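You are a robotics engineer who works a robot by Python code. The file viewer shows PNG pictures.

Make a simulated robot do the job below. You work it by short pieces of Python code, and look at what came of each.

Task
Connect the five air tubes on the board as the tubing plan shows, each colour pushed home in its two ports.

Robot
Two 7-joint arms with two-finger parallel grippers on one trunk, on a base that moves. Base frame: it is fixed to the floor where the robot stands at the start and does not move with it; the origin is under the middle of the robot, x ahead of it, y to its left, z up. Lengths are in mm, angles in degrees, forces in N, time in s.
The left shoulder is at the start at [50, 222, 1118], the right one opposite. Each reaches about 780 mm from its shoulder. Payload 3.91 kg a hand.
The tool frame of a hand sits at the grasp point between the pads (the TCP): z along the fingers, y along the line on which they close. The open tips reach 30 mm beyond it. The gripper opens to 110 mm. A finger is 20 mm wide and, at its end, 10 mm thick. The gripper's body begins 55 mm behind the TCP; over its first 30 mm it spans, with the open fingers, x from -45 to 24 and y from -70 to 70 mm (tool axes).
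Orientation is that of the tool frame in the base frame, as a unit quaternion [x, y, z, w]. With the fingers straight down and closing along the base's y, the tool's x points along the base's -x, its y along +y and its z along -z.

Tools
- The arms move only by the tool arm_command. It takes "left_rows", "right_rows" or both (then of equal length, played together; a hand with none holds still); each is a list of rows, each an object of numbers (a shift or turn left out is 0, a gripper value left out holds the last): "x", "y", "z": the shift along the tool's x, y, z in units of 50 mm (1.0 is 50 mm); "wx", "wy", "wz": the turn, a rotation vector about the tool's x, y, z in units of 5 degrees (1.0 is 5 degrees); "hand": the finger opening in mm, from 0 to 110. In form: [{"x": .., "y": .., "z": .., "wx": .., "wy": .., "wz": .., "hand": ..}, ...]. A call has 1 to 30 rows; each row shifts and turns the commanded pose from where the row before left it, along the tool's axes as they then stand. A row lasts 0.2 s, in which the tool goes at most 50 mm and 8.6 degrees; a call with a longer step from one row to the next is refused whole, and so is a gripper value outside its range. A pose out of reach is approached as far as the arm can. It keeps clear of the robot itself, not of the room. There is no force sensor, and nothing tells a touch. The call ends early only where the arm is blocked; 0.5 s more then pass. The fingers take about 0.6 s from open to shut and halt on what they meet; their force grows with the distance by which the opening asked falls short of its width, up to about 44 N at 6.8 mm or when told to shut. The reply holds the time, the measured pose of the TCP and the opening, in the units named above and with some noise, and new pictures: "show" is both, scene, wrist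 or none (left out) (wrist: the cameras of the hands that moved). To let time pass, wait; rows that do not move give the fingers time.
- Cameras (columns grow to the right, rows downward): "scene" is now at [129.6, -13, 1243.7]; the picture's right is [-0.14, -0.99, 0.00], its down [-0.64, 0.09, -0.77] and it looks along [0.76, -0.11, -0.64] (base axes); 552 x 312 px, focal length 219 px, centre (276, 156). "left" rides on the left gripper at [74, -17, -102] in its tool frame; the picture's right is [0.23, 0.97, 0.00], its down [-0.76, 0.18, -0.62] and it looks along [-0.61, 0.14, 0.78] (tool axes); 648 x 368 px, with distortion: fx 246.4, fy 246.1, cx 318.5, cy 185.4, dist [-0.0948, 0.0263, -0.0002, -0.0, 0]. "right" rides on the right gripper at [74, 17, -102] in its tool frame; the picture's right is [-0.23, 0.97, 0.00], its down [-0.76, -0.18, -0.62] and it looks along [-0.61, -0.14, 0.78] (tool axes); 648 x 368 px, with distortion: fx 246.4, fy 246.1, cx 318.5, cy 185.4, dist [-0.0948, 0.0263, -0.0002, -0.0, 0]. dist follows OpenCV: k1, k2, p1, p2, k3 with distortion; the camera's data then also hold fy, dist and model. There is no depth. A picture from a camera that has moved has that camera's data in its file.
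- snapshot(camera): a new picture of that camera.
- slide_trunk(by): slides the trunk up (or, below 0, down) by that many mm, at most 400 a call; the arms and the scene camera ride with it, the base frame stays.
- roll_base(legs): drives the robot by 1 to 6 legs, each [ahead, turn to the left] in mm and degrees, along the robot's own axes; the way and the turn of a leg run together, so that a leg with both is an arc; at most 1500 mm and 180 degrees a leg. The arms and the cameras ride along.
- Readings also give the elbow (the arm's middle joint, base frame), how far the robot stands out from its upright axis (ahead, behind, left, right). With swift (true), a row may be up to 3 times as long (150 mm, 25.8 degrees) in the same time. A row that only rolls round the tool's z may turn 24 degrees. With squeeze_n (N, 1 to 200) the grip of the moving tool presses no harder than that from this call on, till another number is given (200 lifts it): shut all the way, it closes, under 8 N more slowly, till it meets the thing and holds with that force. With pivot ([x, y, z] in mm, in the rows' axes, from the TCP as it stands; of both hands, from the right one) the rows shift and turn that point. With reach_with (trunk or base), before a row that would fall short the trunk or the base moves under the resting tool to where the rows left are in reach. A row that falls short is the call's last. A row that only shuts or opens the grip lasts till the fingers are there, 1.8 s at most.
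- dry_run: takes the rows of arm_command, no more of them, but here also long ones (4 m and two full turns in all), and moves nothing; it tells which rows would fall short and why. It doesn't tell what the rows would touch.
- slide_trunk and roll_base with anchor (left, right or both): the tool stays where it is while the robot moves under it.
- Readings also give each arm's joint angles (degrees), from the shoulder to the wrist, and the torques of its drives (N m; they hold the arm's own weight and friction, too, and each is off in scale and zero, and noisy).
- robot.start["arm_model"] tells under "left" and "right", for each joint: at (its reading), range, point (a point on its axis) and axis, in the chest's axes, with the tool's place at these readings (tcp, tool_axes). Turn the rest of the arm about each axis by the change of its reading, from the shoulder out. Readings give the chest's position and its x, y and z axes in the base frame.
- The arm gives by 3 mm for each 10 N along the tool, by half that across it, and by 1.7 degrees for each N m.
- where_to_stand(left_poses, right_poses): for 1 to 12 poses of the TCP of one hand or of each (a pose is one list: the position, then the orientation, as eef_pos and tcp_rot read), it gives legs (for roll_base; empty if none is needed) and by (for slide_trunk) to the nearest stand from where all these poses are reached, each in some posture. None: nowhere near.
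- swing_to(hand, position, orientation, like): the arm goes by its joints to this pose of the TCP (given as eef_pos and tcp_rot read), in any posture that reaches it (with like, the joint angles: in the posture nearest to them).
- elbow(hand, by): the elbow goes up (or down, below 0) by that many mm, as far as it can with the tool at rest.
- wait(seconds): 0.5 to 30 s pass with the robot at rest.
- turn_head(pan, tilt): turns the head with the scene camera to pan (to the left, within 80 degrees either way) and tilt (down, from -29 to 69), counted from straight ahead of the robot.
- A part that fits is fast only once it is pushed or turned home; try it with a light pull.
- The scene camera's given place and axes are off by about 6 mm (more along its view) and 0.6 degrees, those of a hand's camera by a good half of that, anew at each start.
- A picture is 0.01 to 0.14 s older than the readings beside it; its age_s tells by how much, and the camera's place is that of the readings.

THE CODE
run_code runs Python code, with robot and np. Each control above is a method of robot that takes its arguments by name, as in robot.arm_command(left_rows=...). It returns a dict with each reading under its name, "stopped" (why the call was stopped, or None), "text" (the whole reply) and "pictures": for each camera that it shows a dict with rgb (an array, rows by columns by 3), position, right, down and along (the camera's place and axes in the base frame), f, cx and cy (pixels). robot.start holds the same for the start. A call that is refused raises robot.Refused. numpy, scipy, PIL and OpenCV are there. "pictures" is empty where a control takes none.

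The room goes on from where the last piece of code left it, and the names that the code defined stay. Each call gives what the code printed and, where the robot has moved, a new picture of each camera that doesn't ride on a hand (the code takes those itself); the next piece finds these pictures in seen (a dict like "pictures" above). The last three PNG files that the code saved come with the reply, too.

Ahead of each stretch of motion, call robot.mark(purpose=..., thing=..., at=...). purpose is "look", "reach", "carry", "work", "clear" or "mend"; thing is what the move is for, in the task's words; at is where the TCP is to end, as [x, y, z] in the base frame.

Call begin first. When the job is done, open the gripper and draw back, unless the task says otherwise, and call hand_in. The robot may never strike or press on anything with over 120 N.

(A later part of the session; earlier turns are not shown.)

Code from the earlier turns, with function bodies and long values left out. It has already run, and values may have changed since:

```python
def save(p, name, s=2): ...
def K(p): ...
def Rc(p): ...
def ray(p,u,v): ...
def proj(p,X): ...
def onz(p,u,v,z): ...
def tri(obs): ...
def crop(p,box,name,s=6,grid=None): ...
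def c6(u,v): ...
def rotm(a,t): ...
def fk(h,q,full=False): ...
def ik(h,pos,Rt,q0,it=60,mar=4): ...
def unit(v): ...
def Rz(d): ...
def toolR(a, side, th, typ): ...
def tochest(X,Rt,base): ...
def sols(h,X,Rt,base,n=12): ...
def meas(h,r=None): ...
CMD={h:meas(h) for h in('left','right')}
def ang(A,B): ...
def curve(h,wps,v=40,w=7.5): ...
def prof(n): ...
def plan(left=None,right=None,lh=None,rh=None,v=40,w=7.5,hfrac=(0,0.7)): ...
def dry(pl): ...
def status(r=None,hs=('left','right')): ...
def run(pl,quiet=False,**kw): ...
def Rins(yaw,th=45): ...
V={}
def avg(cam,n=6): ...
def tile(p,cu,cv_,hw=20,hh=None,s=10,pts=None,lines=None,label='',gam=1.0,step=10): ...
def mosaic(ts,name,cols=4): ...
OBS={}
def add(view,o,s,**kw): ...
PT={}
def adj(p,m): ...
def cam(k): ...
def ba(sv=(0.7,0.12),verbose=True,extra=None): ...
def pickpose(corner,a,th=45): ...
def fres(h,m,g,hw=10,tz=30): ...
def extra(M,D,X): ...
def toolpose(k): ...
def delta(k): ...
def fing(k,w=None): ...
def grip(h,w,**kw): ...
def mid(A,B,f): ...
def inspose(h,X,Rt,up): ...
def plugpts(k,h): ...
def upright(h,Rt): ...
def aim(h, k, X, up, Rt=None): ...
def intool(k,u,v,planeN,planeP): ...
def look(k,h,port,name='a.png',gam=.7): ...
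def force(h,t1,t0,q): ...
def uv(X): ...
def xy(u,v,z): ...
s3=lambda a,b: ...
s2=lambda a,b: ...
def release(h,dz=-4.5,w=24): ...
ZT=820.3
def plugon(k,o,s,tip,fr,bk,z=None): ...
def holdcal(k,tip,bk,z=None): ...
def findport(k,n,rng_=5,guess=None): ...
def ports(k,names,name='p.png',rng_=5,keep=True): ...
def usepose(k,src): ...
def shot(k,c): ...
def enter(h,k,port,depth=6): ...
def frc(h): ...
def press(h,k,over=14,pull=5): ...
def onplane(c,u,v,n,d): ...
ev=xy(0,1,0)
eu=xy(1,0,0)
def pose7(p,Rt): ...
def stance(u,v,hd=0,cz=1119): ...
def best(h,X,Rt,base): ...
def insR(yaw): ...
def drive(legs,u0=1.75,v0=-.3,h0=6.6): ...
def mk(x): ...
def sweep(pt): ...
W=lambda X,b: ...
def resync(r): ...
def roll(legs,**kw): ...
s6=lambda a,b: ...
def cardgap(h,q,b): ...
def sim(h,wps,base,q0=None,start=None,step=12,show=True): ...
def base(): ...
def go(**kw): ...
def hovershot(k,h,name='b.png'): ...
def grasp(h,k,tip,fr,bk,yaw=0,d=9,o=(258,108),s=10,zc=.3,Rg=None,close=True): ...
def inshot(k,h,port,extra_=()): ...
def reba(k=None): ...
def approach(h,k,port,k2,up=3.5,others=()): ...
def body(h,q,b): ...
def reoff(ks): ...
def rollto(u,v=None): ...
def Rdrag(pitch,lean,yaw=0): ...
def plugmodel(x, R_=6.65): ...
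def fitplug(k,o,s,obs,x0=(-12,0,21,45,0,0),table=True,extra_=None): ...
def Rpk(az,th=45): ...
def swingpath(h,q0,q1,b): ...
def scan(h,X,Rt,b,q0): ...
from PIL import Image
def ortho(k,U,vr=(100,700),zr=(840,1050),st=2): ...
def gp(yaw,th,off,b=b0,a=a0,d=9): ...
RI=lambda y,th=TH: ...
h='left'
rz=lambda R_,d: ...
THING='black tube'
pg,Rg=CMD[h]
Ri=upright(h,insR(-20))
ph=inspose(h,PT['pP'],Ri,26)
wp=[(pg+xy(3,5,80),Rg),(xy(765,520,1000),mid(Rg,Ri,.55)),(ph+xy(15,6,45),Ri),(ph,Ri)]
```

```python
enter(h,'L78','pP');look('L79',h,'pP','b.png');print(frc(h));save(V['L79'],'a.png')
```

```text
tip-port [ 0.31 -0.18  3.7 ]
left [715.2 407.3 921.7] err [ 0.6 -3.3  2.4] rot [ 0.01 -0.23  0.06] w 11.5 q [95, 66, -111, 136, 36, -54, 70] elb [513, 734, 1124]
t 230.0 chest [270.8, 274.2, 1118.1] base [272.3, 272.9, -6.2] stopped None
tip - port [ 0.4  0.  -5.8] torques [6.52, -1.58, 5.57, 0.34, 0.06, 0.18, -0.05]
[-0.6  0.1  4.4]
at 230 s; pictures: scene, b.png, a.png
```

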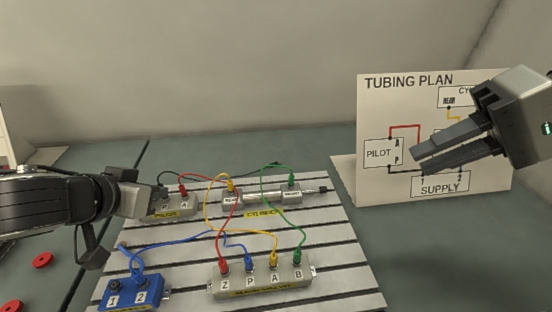

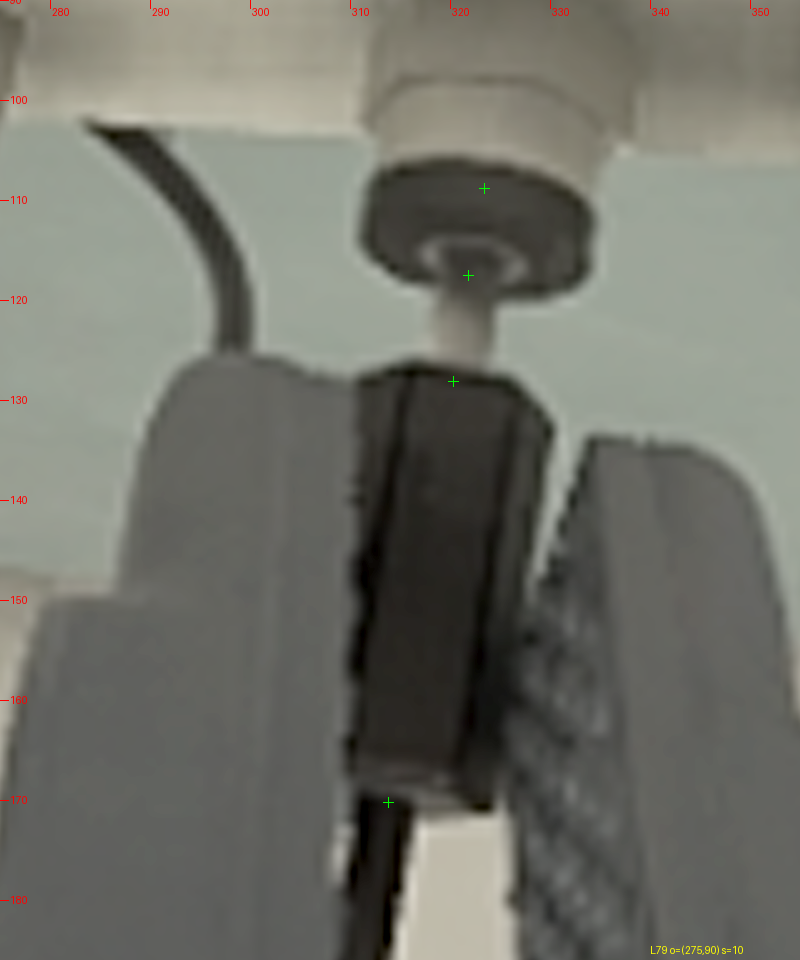

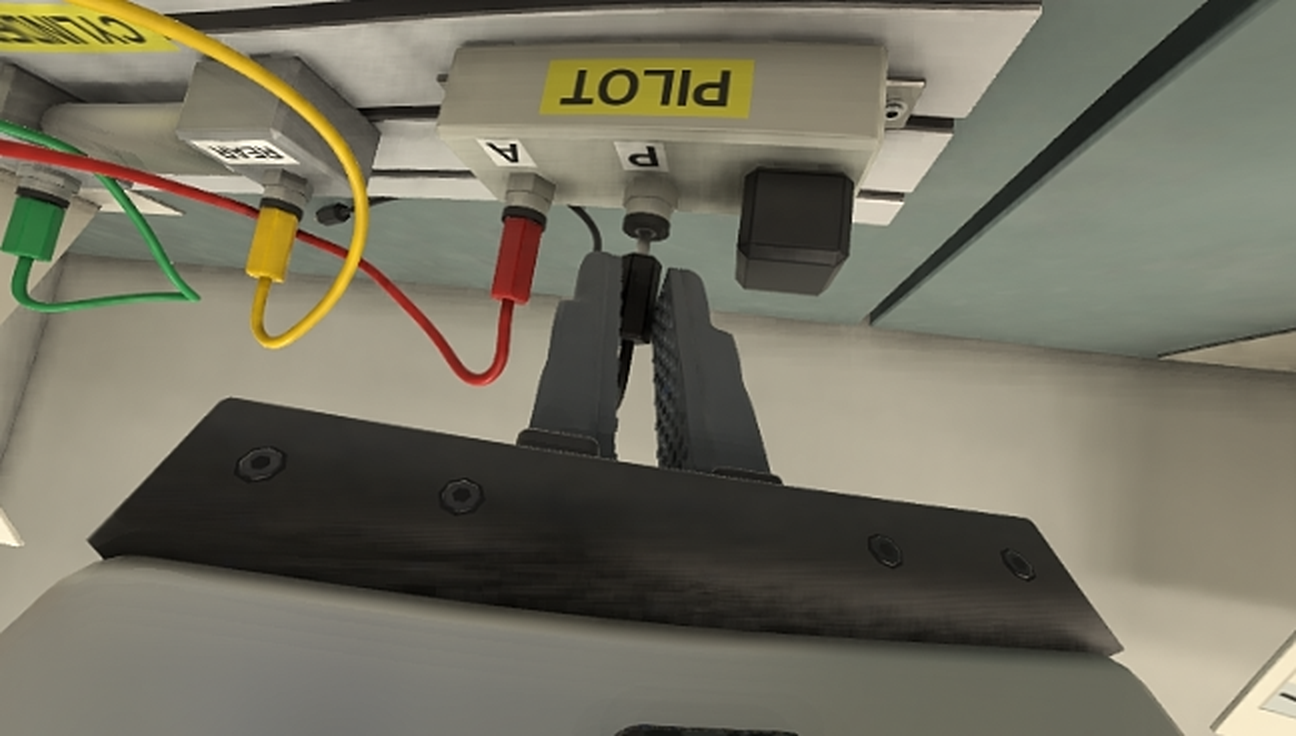

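```python
press(h,'L80',over=11.5,pull=5);shot('S80','scene');tile(V['S80'],250,170,50,25,12,gam=.7).save('b.png')
```

```text
left [715.1 408.1 912.8] err [ 0.5 -2.5 13. ] rot [-0.36 -1.78  0.06] w 11.8 q [92, 66, -111, 136, 31, -53, 72] elb [515, 738, 1117]
t 231.1 chest [269.7, 273.6, 1119.8] base [272.3, 273.0, -6.2] stopped None
press force [ 2.9  0.  23.7]
left [716.2 408.1 913.7] err [ 1.6 -2.5 -2.6] rot [-0.05  0.42 -0.02] w 11.9 q [93, 65, -111, 135, 35, -54, 70] elb [514, 736, 1122]
t 232.1 chest [272.5, 274.3, 1119.4] base [272.4, 272.9, -6.2] stopped None
pull force [ 5.8 -3.2 -9.1]
at 232 s; pictures: scene, a.png, b.png
```

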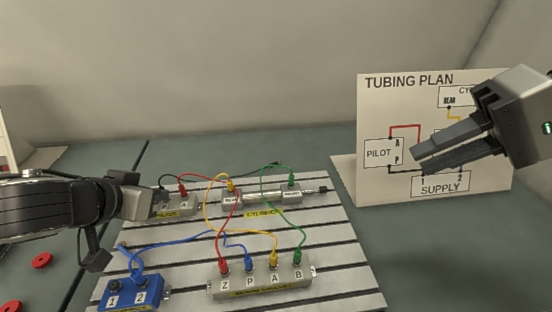

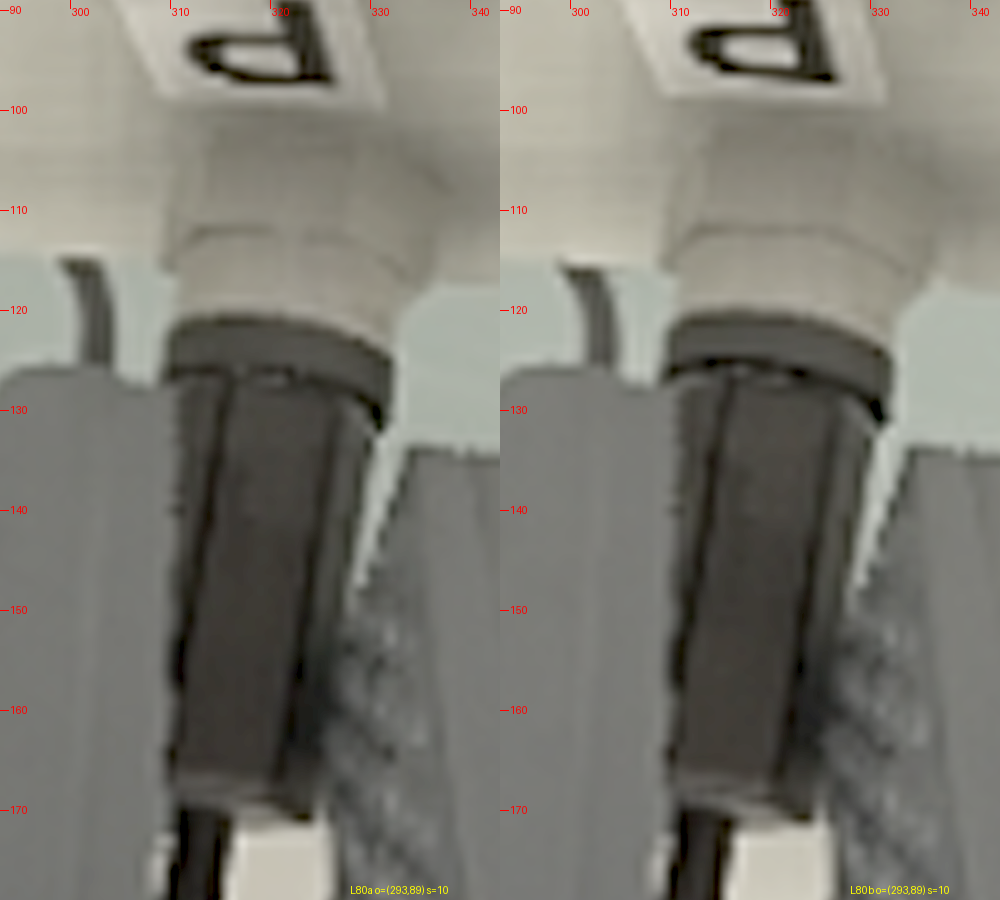

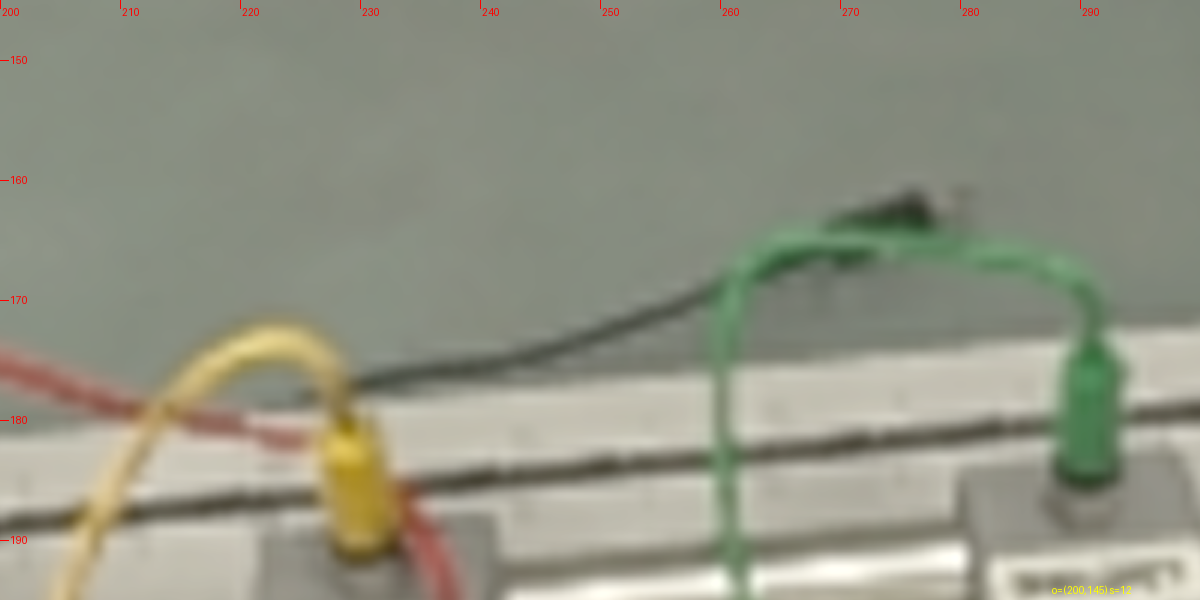

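```python
c=cam('S80');bK2=onz(c,269,165.5,ZT+5.6);tK2=onz(c,281,161.5,ZT+5.6);aK2=unit(tK2-bK2);print(uv(bK2).round(),uv(tK2).round(),np.degrees(np.arctan2(aK2@ev,aK2@eu)))
c=cam('L80b');tile(V['L80b'],170,112,30,20,12,gam=.6).save('b.png')
p0,R0=CMD[h]
for yw in(10,18):
    pg,Rg=pickpose([*(bK2+aK2*8)[:2],ZT+.3],Rz(yw)@aK2);print('yaw',yw)
    q,_=sim(h,[(p0-R0[:,2]*30+[0,0,22],R0),(xy(670,480,1020),rz(R0,15)),(xy(750,390,1055),rz(mid(R0,insR(-55),.5),95)),(pg+xy(-10,15,110),Rg),(pg,Rg)],base())
    for ub,y in((40,-20),(0,-20),(0,-5),(-30,-5)):
        Ri=insR(y);ph=inspose(h,PT['S1'],Ri,26);s_=xy(238-ub,0,0);print(' base',ub,'y',y)
        q2,_=sim(h,[(pg+xy(-5,25,110),Rg),(xy(780,400,1050),rz(Rg,-90)),(ph+s_+[0,0,80],Ri)],base(),q0=q,start=(pg,Rg))
        sim(h,[(ph,Ri),(ph-[0,0,45],Ri)],stance(ub,302,0,1118),q0=q2,start=(ph+[0,0,80],Ri))
```

```text
[811. 242. 826.] [824. 206. 826.] -70.99292804152181
yaw 10
left [643. 497. 960.] [99, 71, -106, 140, 48, -57, 62] worst 5.3 elb [ 401.  802. 1131.] card 381
left [ 670.  480. 1020.] [107, 65, -100, 136, 61, -62, 45] worst 4.1 elb [ 425.  788. 1158.] card 383
left [ 750.  390. 1055.] [114, 44, -106, 111, 81, -46, -58] worst 0.0 elb [ 497.  720. 1208.] card 299
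left [797. 262. 959.] [92, 27, -96, 86, 80, -39, -168] worst 51.4 elb [ 562.  643. 1128.] card 185
left [807. 247. 849.] [88, 17, -112, 74, 79, -22, -168] worst 50.4 elb [ 577.  598. 1102.] card 187
 base 40 y -20
left [802. 272. 959.] [91, 30, -94, 86, 77, -41, -168] worst 69.0 elb [ 554.  661. 1124.] card 194
left [ 780.  400. 1050.] [95, 44, -85, 93, 104, -54, -104] worst 7.7 elb [ 513.  720. 1142.] card 204
left [ 691.  523. 1033.] [99, 71, -89, 130, 68, -61, 45] worst 0.0 elb [ 398.  803. 1137.] card 315
left [493. 523. 953.] [88, 73, -95, 130, 52, -52, 51] worst 0.1 elb [ 198.  802. 1113.] card 467
left [493. 523. 908.] [82, 71, -98, 128, 42, -48, 56] worst 0.0 elb [ 203.  800. 1099.] card 458
 base 0 y -20
left [802. 272. 959.] [91, 30, -94, 86, 77, -41, -168] worst 69.0 elb [ 554.  661. 1124.] card 194
left [ 780.  400. 1050.] [95, 44, -85, 93, 104, -54, -104] worst 7.7 elb [ 513.  720. 1142.] card 204
left [ 731.  523. 1033.] [98, 66, -90, 121, 69, -59, 41] worst 0.0 elb [ 423.  792. 1139.] card 315
left [493. 523. 953.] [89, 67, -95, 121, 55, -50, 47] worst 0.1 elb [ 184.  791. 1113.] card 467
left [493. 523. 908.] [83, 66, -97, 120, 46, -45, 52] worst 0.0 elb [ 187.  788. 1098.] card 458
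 base 0 y -5
left [802. 272. 959.] [91, 30, -94, 86, 77, -41, -168] worst 69.0 elb [ 554.  661. 1124.] card 194
left [ 780.  400. 1050.] [95, 44, -85, 93, 104, -54, -104] worst 7.7 elb [ 513.  720. 1142.] card 204
left [ 730.  517. 1033.] [94, 60, -85, 124, 58, -73, 62] worst 0.1 elb [ 450.  776. 1134.] card 315
left [492. 517. 953.] [85, 61, -91, 124, 44, -66, 68] worst 0.1 elb [ 209.  776. 1103.] card 461
left [492. 517. 908.] [79, 60, -93, 122, 36, -62, 72] worst 0.0 elb [ 211.  773. 1086.] card 450
 base -30 y -5
left [802. 272. 959.] [91, 30, -94, 86, 77, -41, -168] worst 69.0 elb [ 554.  661. 1124.] card 194
left [ 780.  400. 1050.] [95, 44, -85, 93, 104, -54, -104] worst 7.7 elb [ 513.  720. 1142.] card 204
left [ 760.  517. 1033.] [94, 57, -85, 117, 58, -71, 59] worst 0.0 elb [ 465.  766. 1134.] card 315
left [492. 517. 953.] [85, 58, -90, 117, 46, -63, 65] worst 0.1 elb [ 194.  766. 1103.] card 461
left [492. 517. 908.] [80, 57, -93, 115, 38, -60, 69] worst 0.0 elb [ 195.  763. 1085.] card 450
yaw 18
left [643. 497. 960.] [99, 71, -106, 140, 48, -57, 62] worst 5.3 elb [ 401.  802. 1131.] card 381
left [ 670.  480. 1020.] [107, 65, -100, 136, 61, -62, 45] worst 4.1 elb [ 425.  788. 1158.] card 383
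left [ 750.  390. 1055.] [114, 44, -106, 111, 81, -46, -58] worst 0.0 elb [ 497.  720. 1208.] card 299
left [795. 261. 959.] [103, 18, -113, 86, 90, -29, -161] worst 0.0 elb [ 570.  605. 1175.] card 178
left [805. 246. 849.] [90, 11, -118, 75, 80, -19, -157] worst 0.1 elb [ 583.  570. 1111.] card 151
 base 40 y -20
left [800. 271. 959.] [102, 20, -113, 85, 92, -29, -164] worst 0.2 elb [ 569.  611. 1173.] card 154
left [ 780.  400. 1050.] [115, 42, -112, 97, 111, -38, -95] worst 0.0 elb [ 500.  714. 1212.] card 197
left [ 691.  523. 1033.] [135, 67, -129, 130, 71, -48, 51] worst 0.0 elb [ 388.  795. 1202.] card 318
left [493. 523. 953.] [122, 67, -133, 130, 50, -42, 62] worst 0.1 elb [ 206.  793. 1175.] card 467
left [493. 523. 908.] [113, 66, -133, 128, 37, -40, 70] worst 0.0 elb [ 220.  790. 1158.] card 458
 base 0 y -20
left [800. 271. 959.] [102, 20, -113, 85, 92, -29, -164] worst 0.2 elb [ 569.  611. 1173.] card 154
left [ 780.  400. 1050.] [115, 42, -112, 97, 111, -38, -95] worst 0.0 elb [ 500.  714. 1212.] card 197
left [ 731.  523. 1033.] [133, 60, -131, 121, 74, -43, 48] worst 0.0 elb [ 412.  778. 1219.] card 318
left [493. 523. 953.] [121, 61, -133, 121, 54, -37, 60] worst 0.1 elb [ 193.  777. 1188.] card 467
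left [493. 523. 908.] [112, 60, -132, 120, 42, -35, 68] worst 0.0 elb [ 205.  774. 1166.] card 458
 base 0 y -5
left [800. 271. 959.] [102, 20, -113, 85, 92, -29, -164] worst 0.2 elb [ 569.  611. 1173.] card 154
left [ 780.  400. 1050.] [115, 42, -112, 97, 111, -38, -95] worst 0.0 elb [ 500.  714. 1212.] card 197
left [ 730.  517. 1033.] [124, 57, -119, 124, 62, -59, 71] worst 0.1 elb [ 439.  767. 1210.] card 318
left [492. 517. 953.] [113, 57, -123, 124, 45, -55, 81] worst 0.1 elb [ 217.  764. 1177.] card 461
left [492. 517. 908.] [106, 56, -125, 122, 36, -53, 87] worst 0.0 elb [ 228.  760. 1156.] card 450
 base -30 y -5
left [800. 271. 959.] [102, 20, -113, 85, 92, -29, -164] worst 0.2 elb [ 569.  611. 1173.] card 154
left [ 780.  400. 1050.] [115, 42, -112, 97, 111, -38, -95] worst 0.0 elb [ 500.  714. 1212.] card 197
left [ 760.  517. 1033.] [123, 53, -120, 117, 64, -56, 69] worst 0.1 elb [ 453.  755. 1215.] card 318
left [492. 517. 953.] [112, 53, -123, 117, 48, -51, 78] worst 0.1 elb [ 201.  753. 1181.] card 461
left [492. 517. 908.] [105, 52, -124, 115, 39, -49, 84] worst 0.0 elb [ 212.  749. 1159.] card 450
at 232 s; pictures: b.png
```

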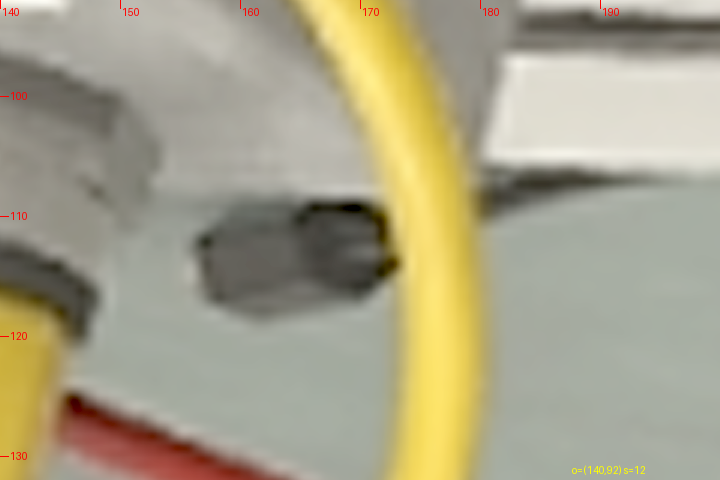

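```python
def toolcam(ks,kh):
    p,Rt=toolpose(kh);c=dict(cam(ks));c['position']=Rt.T@(c['position']-p)
    for x in('right','down','along'): c[x]=Rt.T@c[x]
    return c
def boxlines(c,lo,hi):
    P=np.array([[x,y,z] for x in(lo[0],hi[0]) for y in(lo[1],hi[1]) for z in(lo[2],hi[2])]);px=proj(c,P)
    return [[px[i],px[j]] for i in range(8) for j in range(i) if bin(i^j).count('1')==1]
ts=[]
for ks,kh in(('S75','Lr40'),('S77','L77'),('S80','L80b'),('S63','R63')):
    c=toolcam(ks,kh);ce=proj(c,[[-20,0,-80]])[0]
    ts.append(tile(V[ks],*ce,55,50,7,gam=.6,lines=boxlines(c,(-24,-57,-110),(24,57,-55))+boxlines(c,(-62,-22,-140),(-38,22,-95)),label=ks))
mosaic(ts,'a.png',2)
```

```text
at 232 s; pictures: a.png
```

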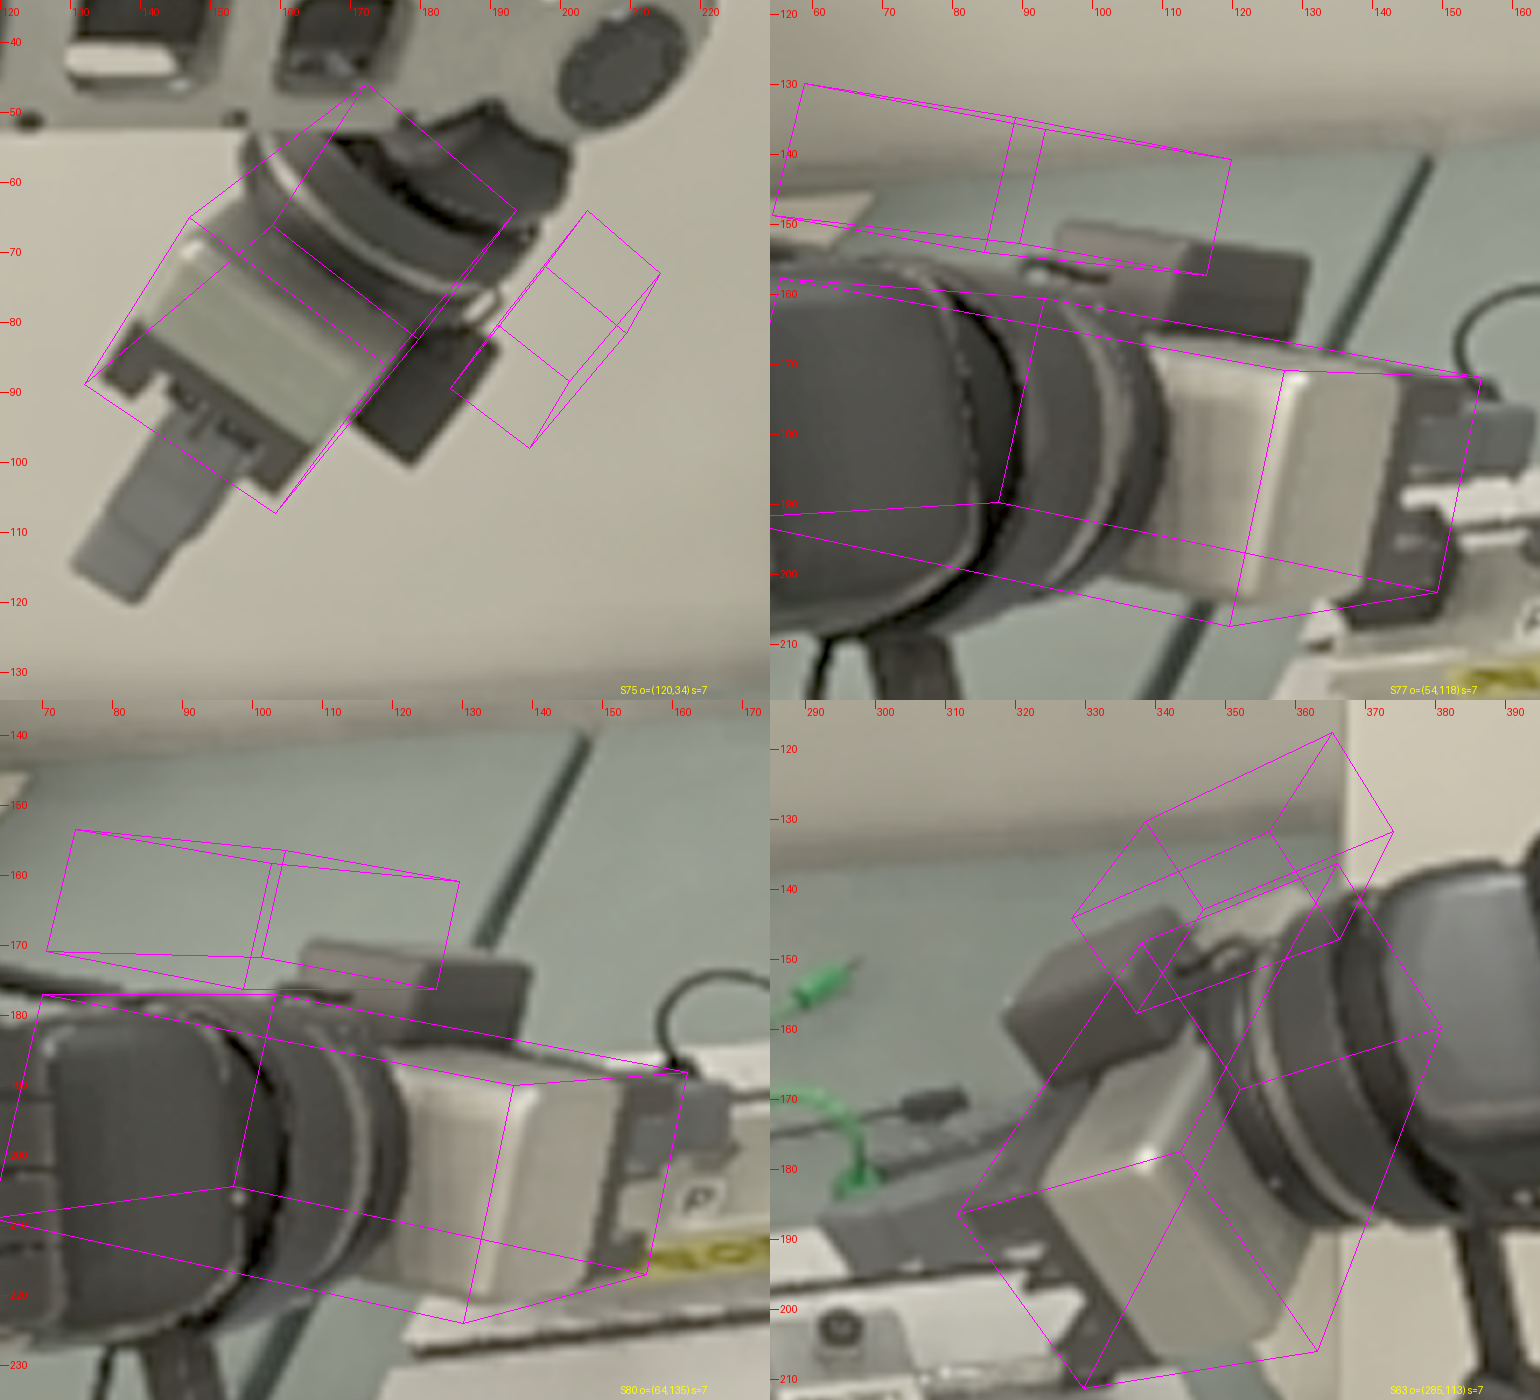

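```python
pg,Rg=pickpose([*(bK2+aK2*8)[:2],ZT+.3],Rz(19)@aK2)
robot.mark(purpose='clear',thing=THING,at=(p0-R0[:,2]*22+[0,0,25]).tolist())
release(h,dz=-4.5,w=19)
go(left=[(CMD[h][0]-R0[:,2]*22+[0,0,30],None)],v=20)
shot('L81',h);save(V['L81'],'a.png')
wp=[(xy(668,484,1020),rz(R0,15)),(xy(745,395,1055),rz(mid(R0,insR(-55),.5),95)),(pg+xy(-5,12,120),Rg),(pg+[0,0,28],Rg)]
sim(h,wp,base());pl=plan(left=wp,lh=28,v=36);dry(pl);None
```

```text
4 rows: every row is in reach
left [702.3 414.7 958.5] err [ 1.7 -2.7  1.2] rot [ 0.09  0.38 -0.08] w 19.1 q [103, 69, -110, 140, 47, -57, 65] elb [495, 746, 1137]
t 233.9 chest [271.2, 274.5, 1116.2] base [272.3, 272.9, -6.2] stopped None
left [ 668.  484. 1020.] [113, 65, -106, 136, 62, -60, 45] worst 0.2 elb [ 418.  789. 1167.] card 387
left [ 745.  395. 1055.] [119, 44, -111, 111, 83, -43, -58] worst 0.0 elb [ 487.  721. 1220.] card 304
left [800. 258. 969.] [105, 17, -113, 84, 93, -29, -161] worst 0.0 elb [ 568.  598. 1182.] card 175
left [805. 246. 877.] [95, 12, -119, 78, 83, -21, -155] worst 0.1 elb [ 581.  572. 1133.] card 155
32 rows: every row is in reach
at 234 s; pictures: scene, a.png
```

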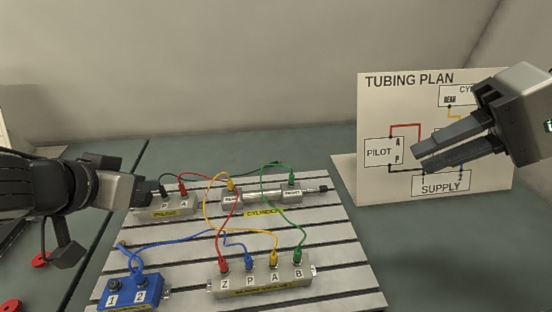

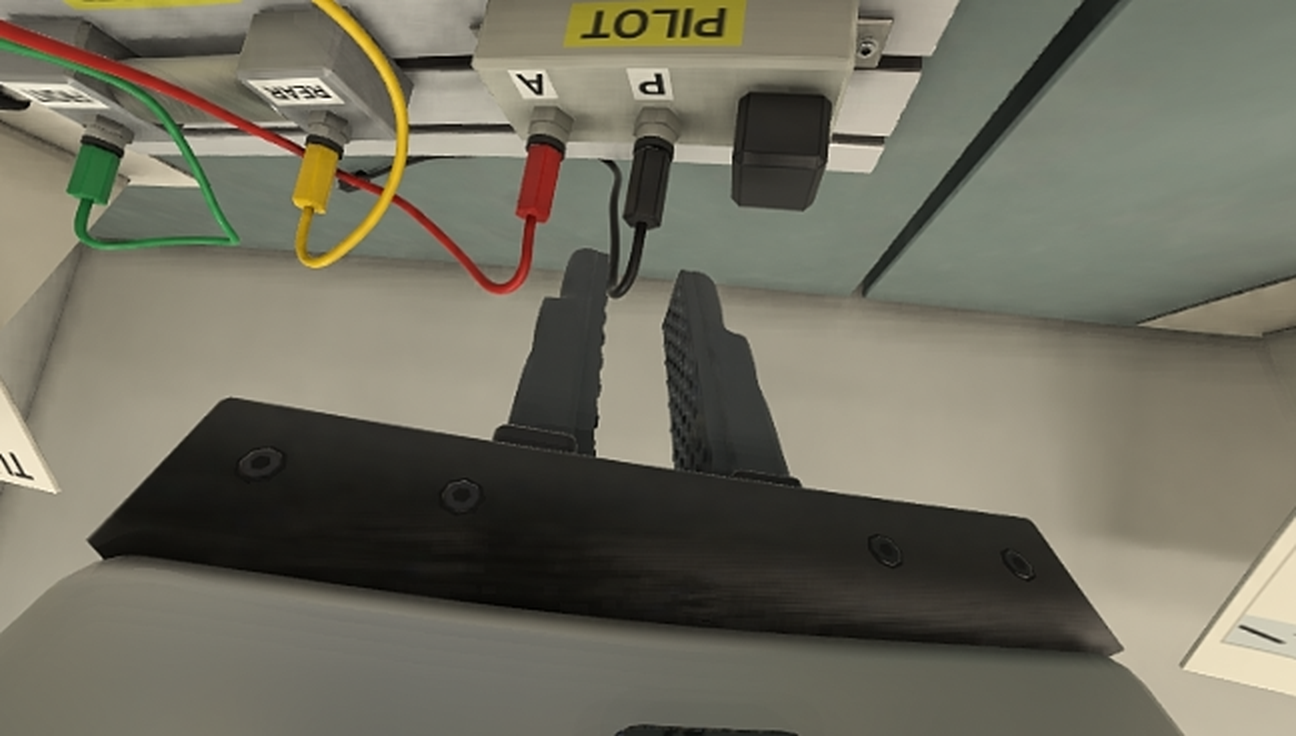

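```python
robot.mark(purpose='reach',thing=THING,at=pg.tolist())
go(left=wp,lh=30,v=36,hfrac=(.2,.7))
shot('L82',h);tile(V['L82'],318,158,60,50,10,lines=fing('L82'),gam=.6,label='L82').save('b.png');save(V['L82'],'a.png')
```

```text
32 rows: every row is in reach
left [829.8 149.1 876.3] err [ 1.7 -2.5 -0.6] rot [0.01 0.15 0.25] w 29.7 q [93, 12, -116, 77, 82, -23, -156] elb [642, 502, 1122]
t 241.1 chest [271.2, 274.6, 1116.1] base [272.3, 272.9, -6.2] stopped None
at 241 s; pictures: scene, b.png, a.png
```

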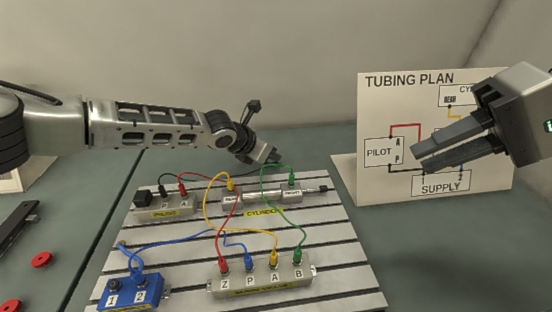

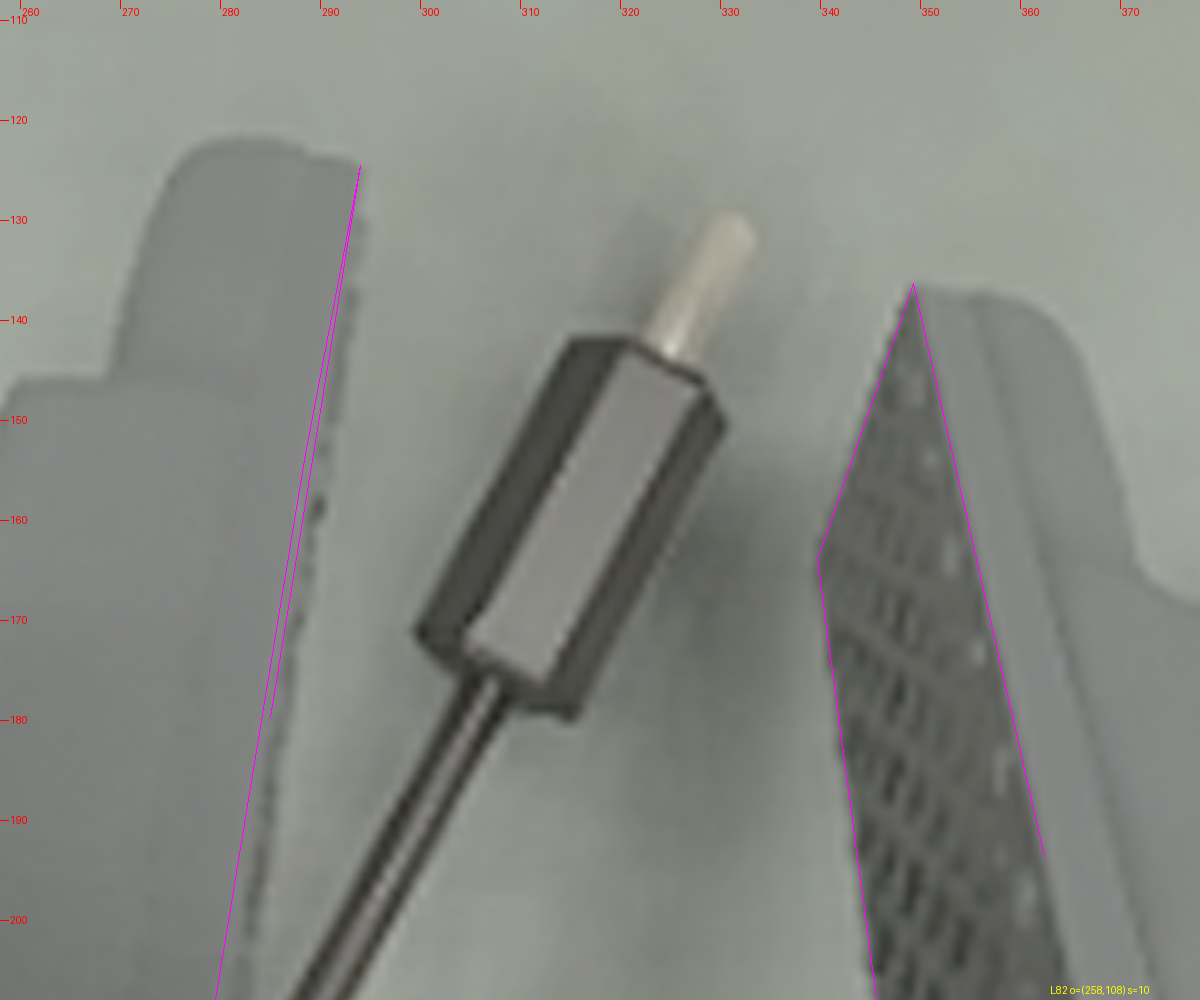

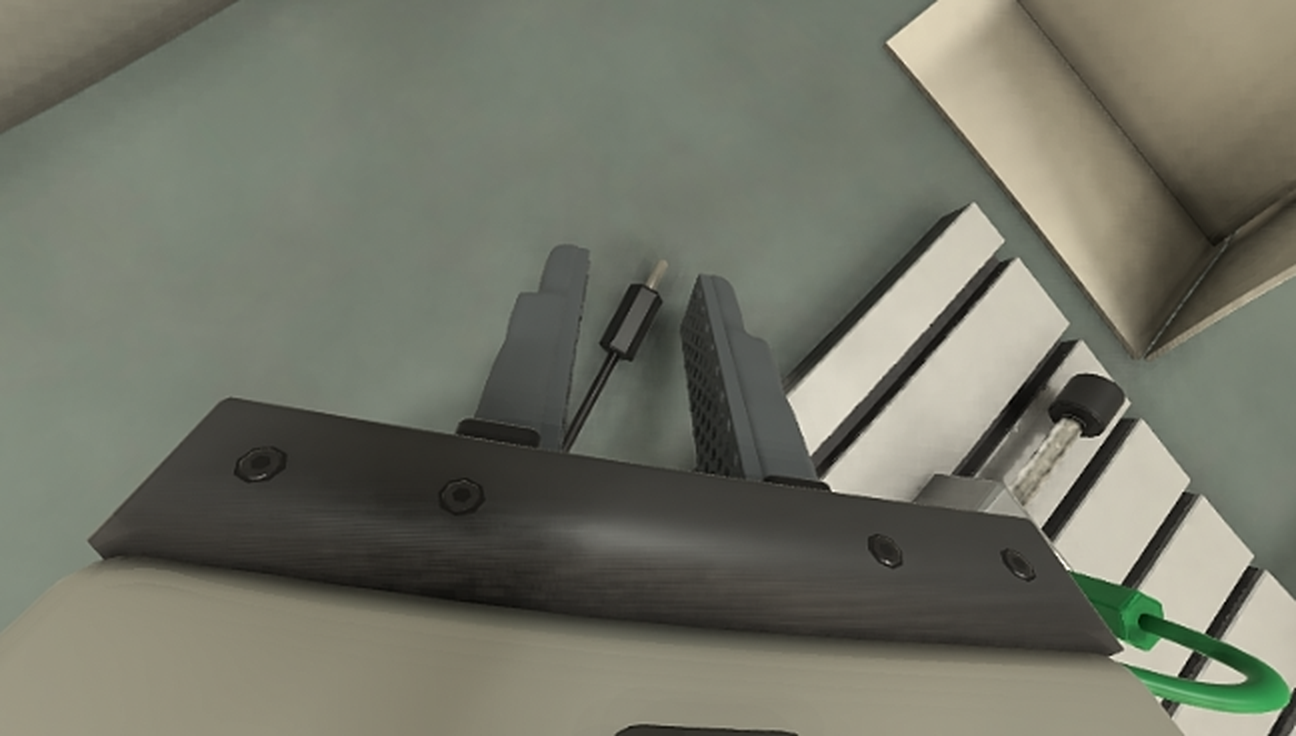

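```python
grasp(h,'L82',(739,219),(650,383),(493,677),yaw=18,d=7.5,zc=.8)
```

```text
tip [841.2 107.9 825.9] back [832.6 145.  825.9] sleeve 24.0 stem 14.0 dir -76.9
delta [ 0.6 -0.8 -0.2]
4 rows: every row is in reach
left [828.7 148.7 850.1] err [ 2.1 -1.6  0.6] rot [0.01 0.15 0.57] w 29.7 q [90, 11, -117, 75, 78, -21, -155] elb [643, 499, 1107]
t 242.4 chest [271.2, 274.5, 1116.1] base [272.3, 272.9, -6.2] stopped None
left [828.  149.1 850.3] err [ 1.4 -1.2  0.8] rot [0.01 0.15 0.57] w 11.7 q [90, 11, -117, 75, 78, -21, -155] elb [645, 496, 1107]
t 242.9 chest [271.3, 274.5, 1116.1] base [272.3, 272.9, -6.2] stopped None
at 243 s; pictures: scene, b.png
```

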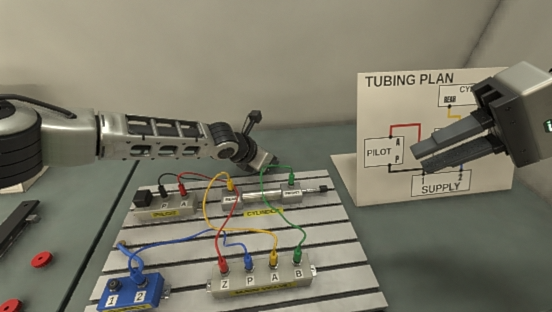

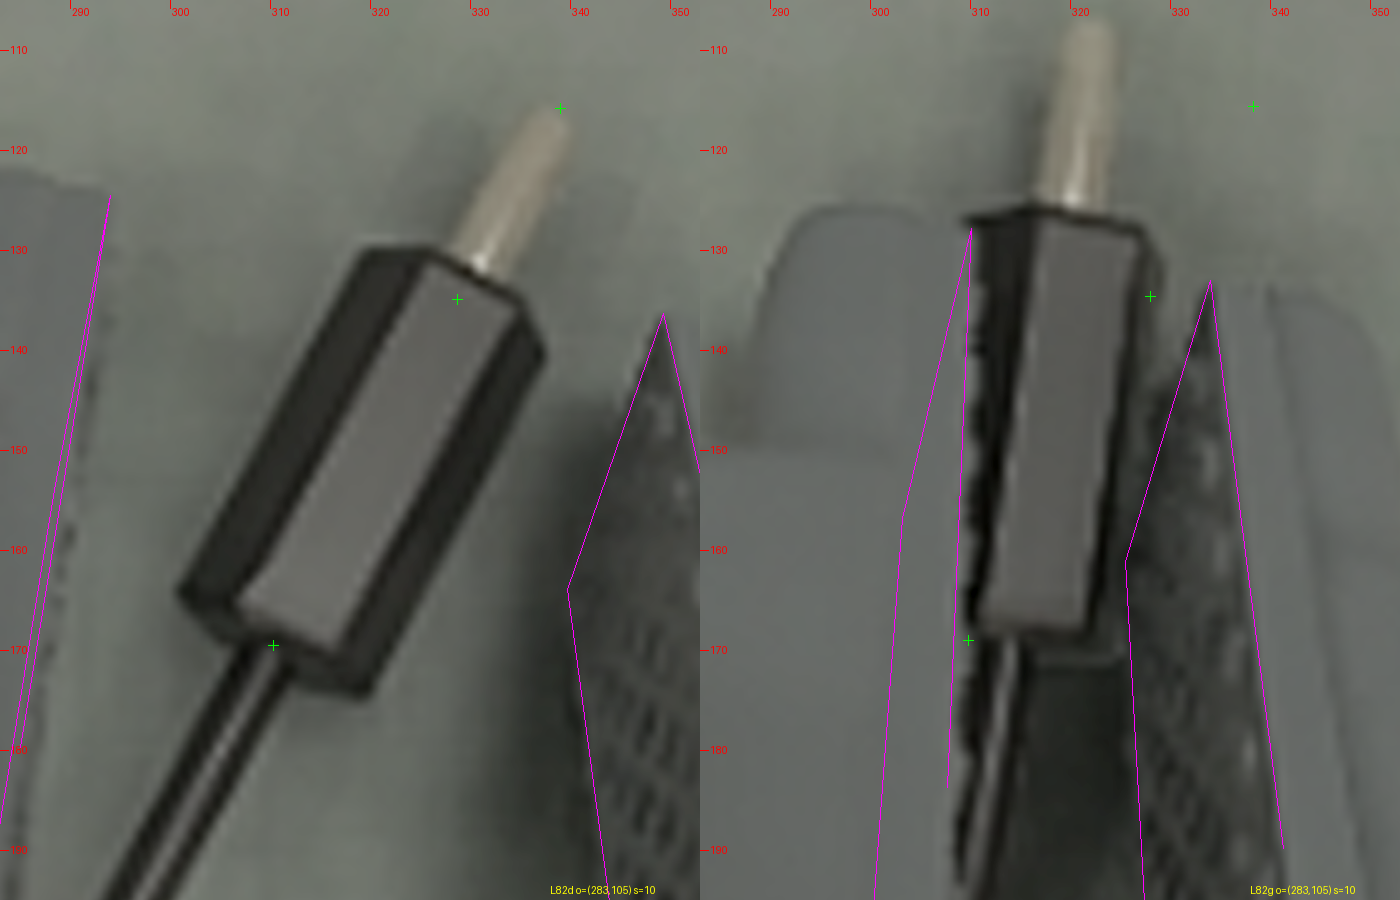

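```python
holdcal('L82g',(322.0,107.8),(314.2,168.5),z=ZT+5.4)
pg,Rg=CMD[h];Ri=upright(h,insR(-15));ph=inspose(h,PT['S1'],Ri,26);UB=20;s_=xy(238-UB,0,0)
wp=[(pg+xy(8,25,110),Rg),(xy(800,400,1055),rz(Rg,-85)),(ph+s_+xy(25,8,115),Ri)]
q2,_=sim(h,wp,base());sim(h,[(ph,Ri),(ph-[0,0,45],Ri)],stance(UB,302,0,1118),q0=q2,start=(wp[-1][0]-s_,Ri))
robot.mark(purpose='carry',thing=THING,at=ph.tolist())
go(left=wp,v=36)
shot('S83','scene');shot('L83',h);save(V['S83'],'a.png',3);save(V['L83'],'b.png')
```

```text
TIP [15.11 -1.03 49.81] back [-11.78   0.34  22.98] len 38.0 [ 0.707 -0.036  0.706]
left [812. 269. 960.] [101, 19, -110, 82, 93, -31, -167] worst 0.2 elb [ 570.  606. 1164.] card 152
left [ 800.  400. 1055.] [114, 40, -110, 91, 113, -41, -103] worst 0.0 elb [ 508.  704. 1206.] card 195
left [ 735.  529. 1068.] [139, 57, -130, 119, 77, -49, 51] worst 0.1 elb [ 409.  769. 1238.] card 319
left [492. 521. 953.] [123, 60, -135, 128, 46, -45, 73] worst 0.0 elb [ 213.  775. 1194.] card 466
left [492. 521. 908.] [114, 59, -135, 126, 34, -44, 80] worst 0.0 elb [ 227.  772. 1172.] card 457
33 rows: every row is in reach
left [ 791.8  438.4 1070.5] err [ 0.7 -2.4  2.1] rot [0.37 0.13 0.5 ] w 11.7 q [131, 59, -121, 119, 76, -54, 50] elb [503, 723, 1219]
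t 250.5 chest [271.1, 274.4, 1116.1] base [272.3, 272.9, -6.2] stopped None
at 250 s; pictures: scene, a.png, b.png
```

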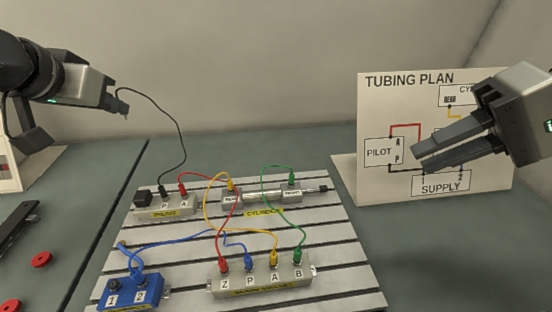

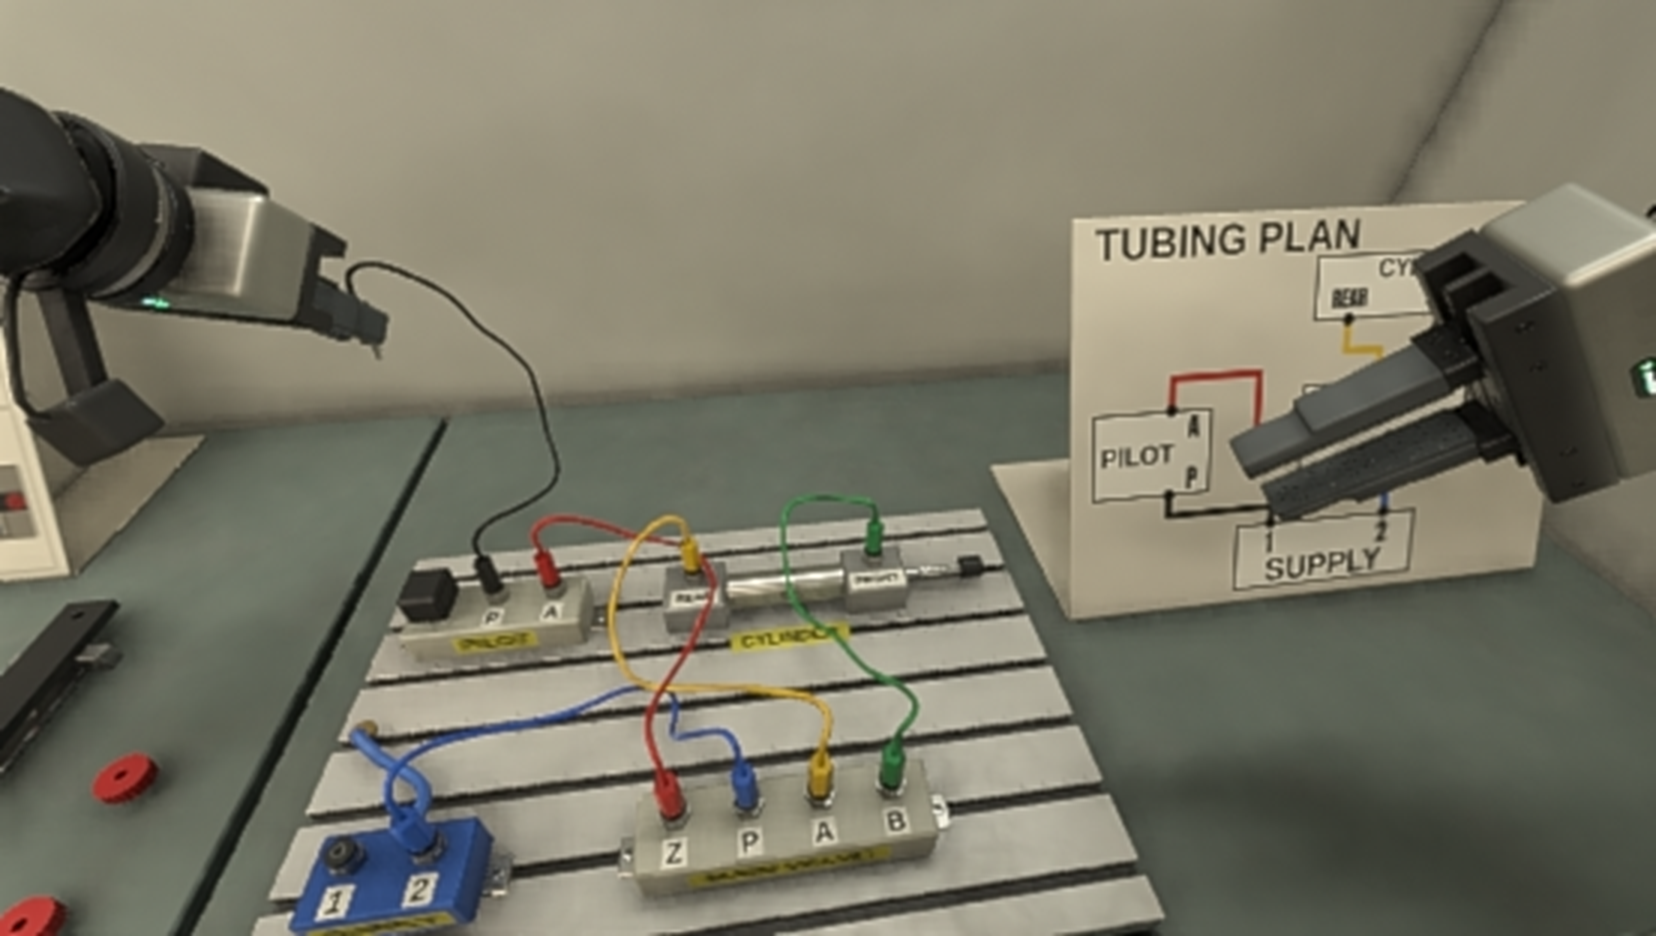

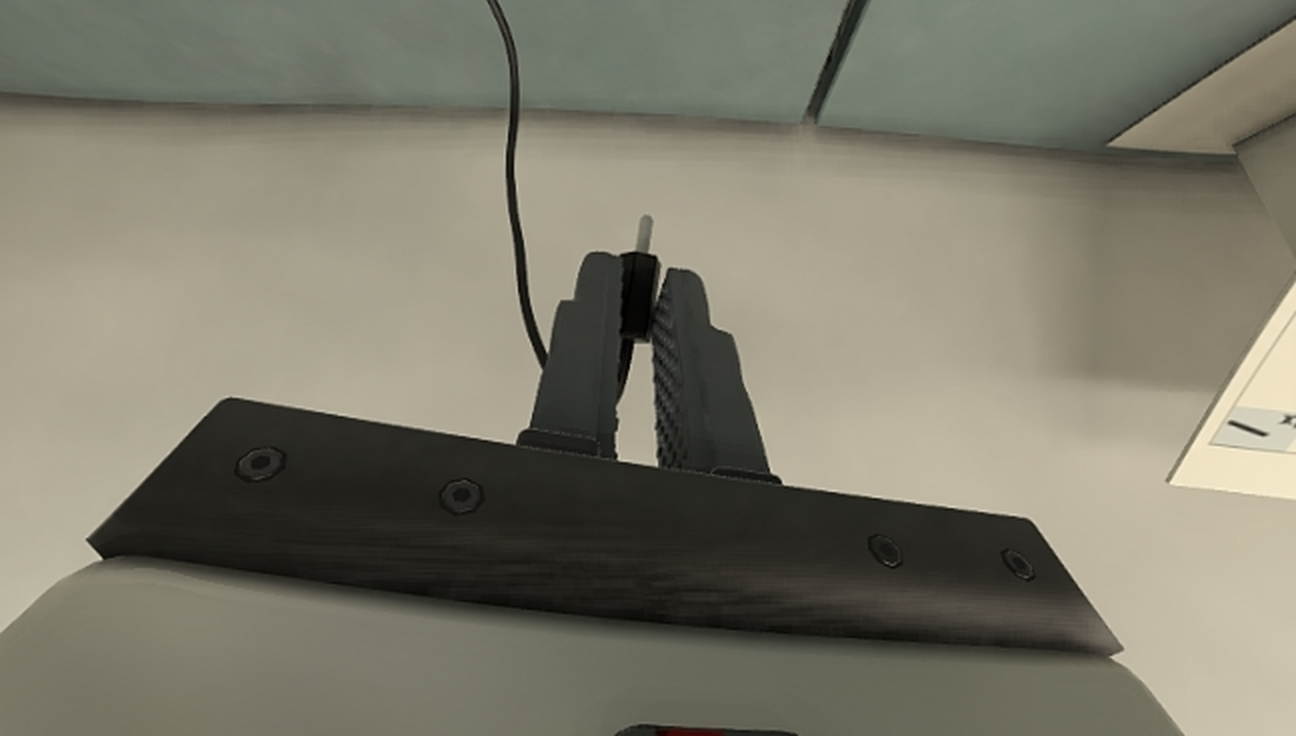

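```python
c=cam('Lr38')
for px in((25,375),(10,200),(150,355),(60,500)): print(px,uv(onz(c,px[0]/2,px[1]/2,0)).round())
shot('R83','right')
mosaic([Image.fromarray(V[k]['rgb']) for k in('R83','Lr38','L0','R66b')],'a.png',2)
```

```text
(25, 375) [-1246.    74.     0.]
(10, 200) [-791.  559.    0.]
(150, 355) [-788.   92.    0.]
(60, 500) [-1677.  -501.     0.]
at 250 s; pictures: a.png
```

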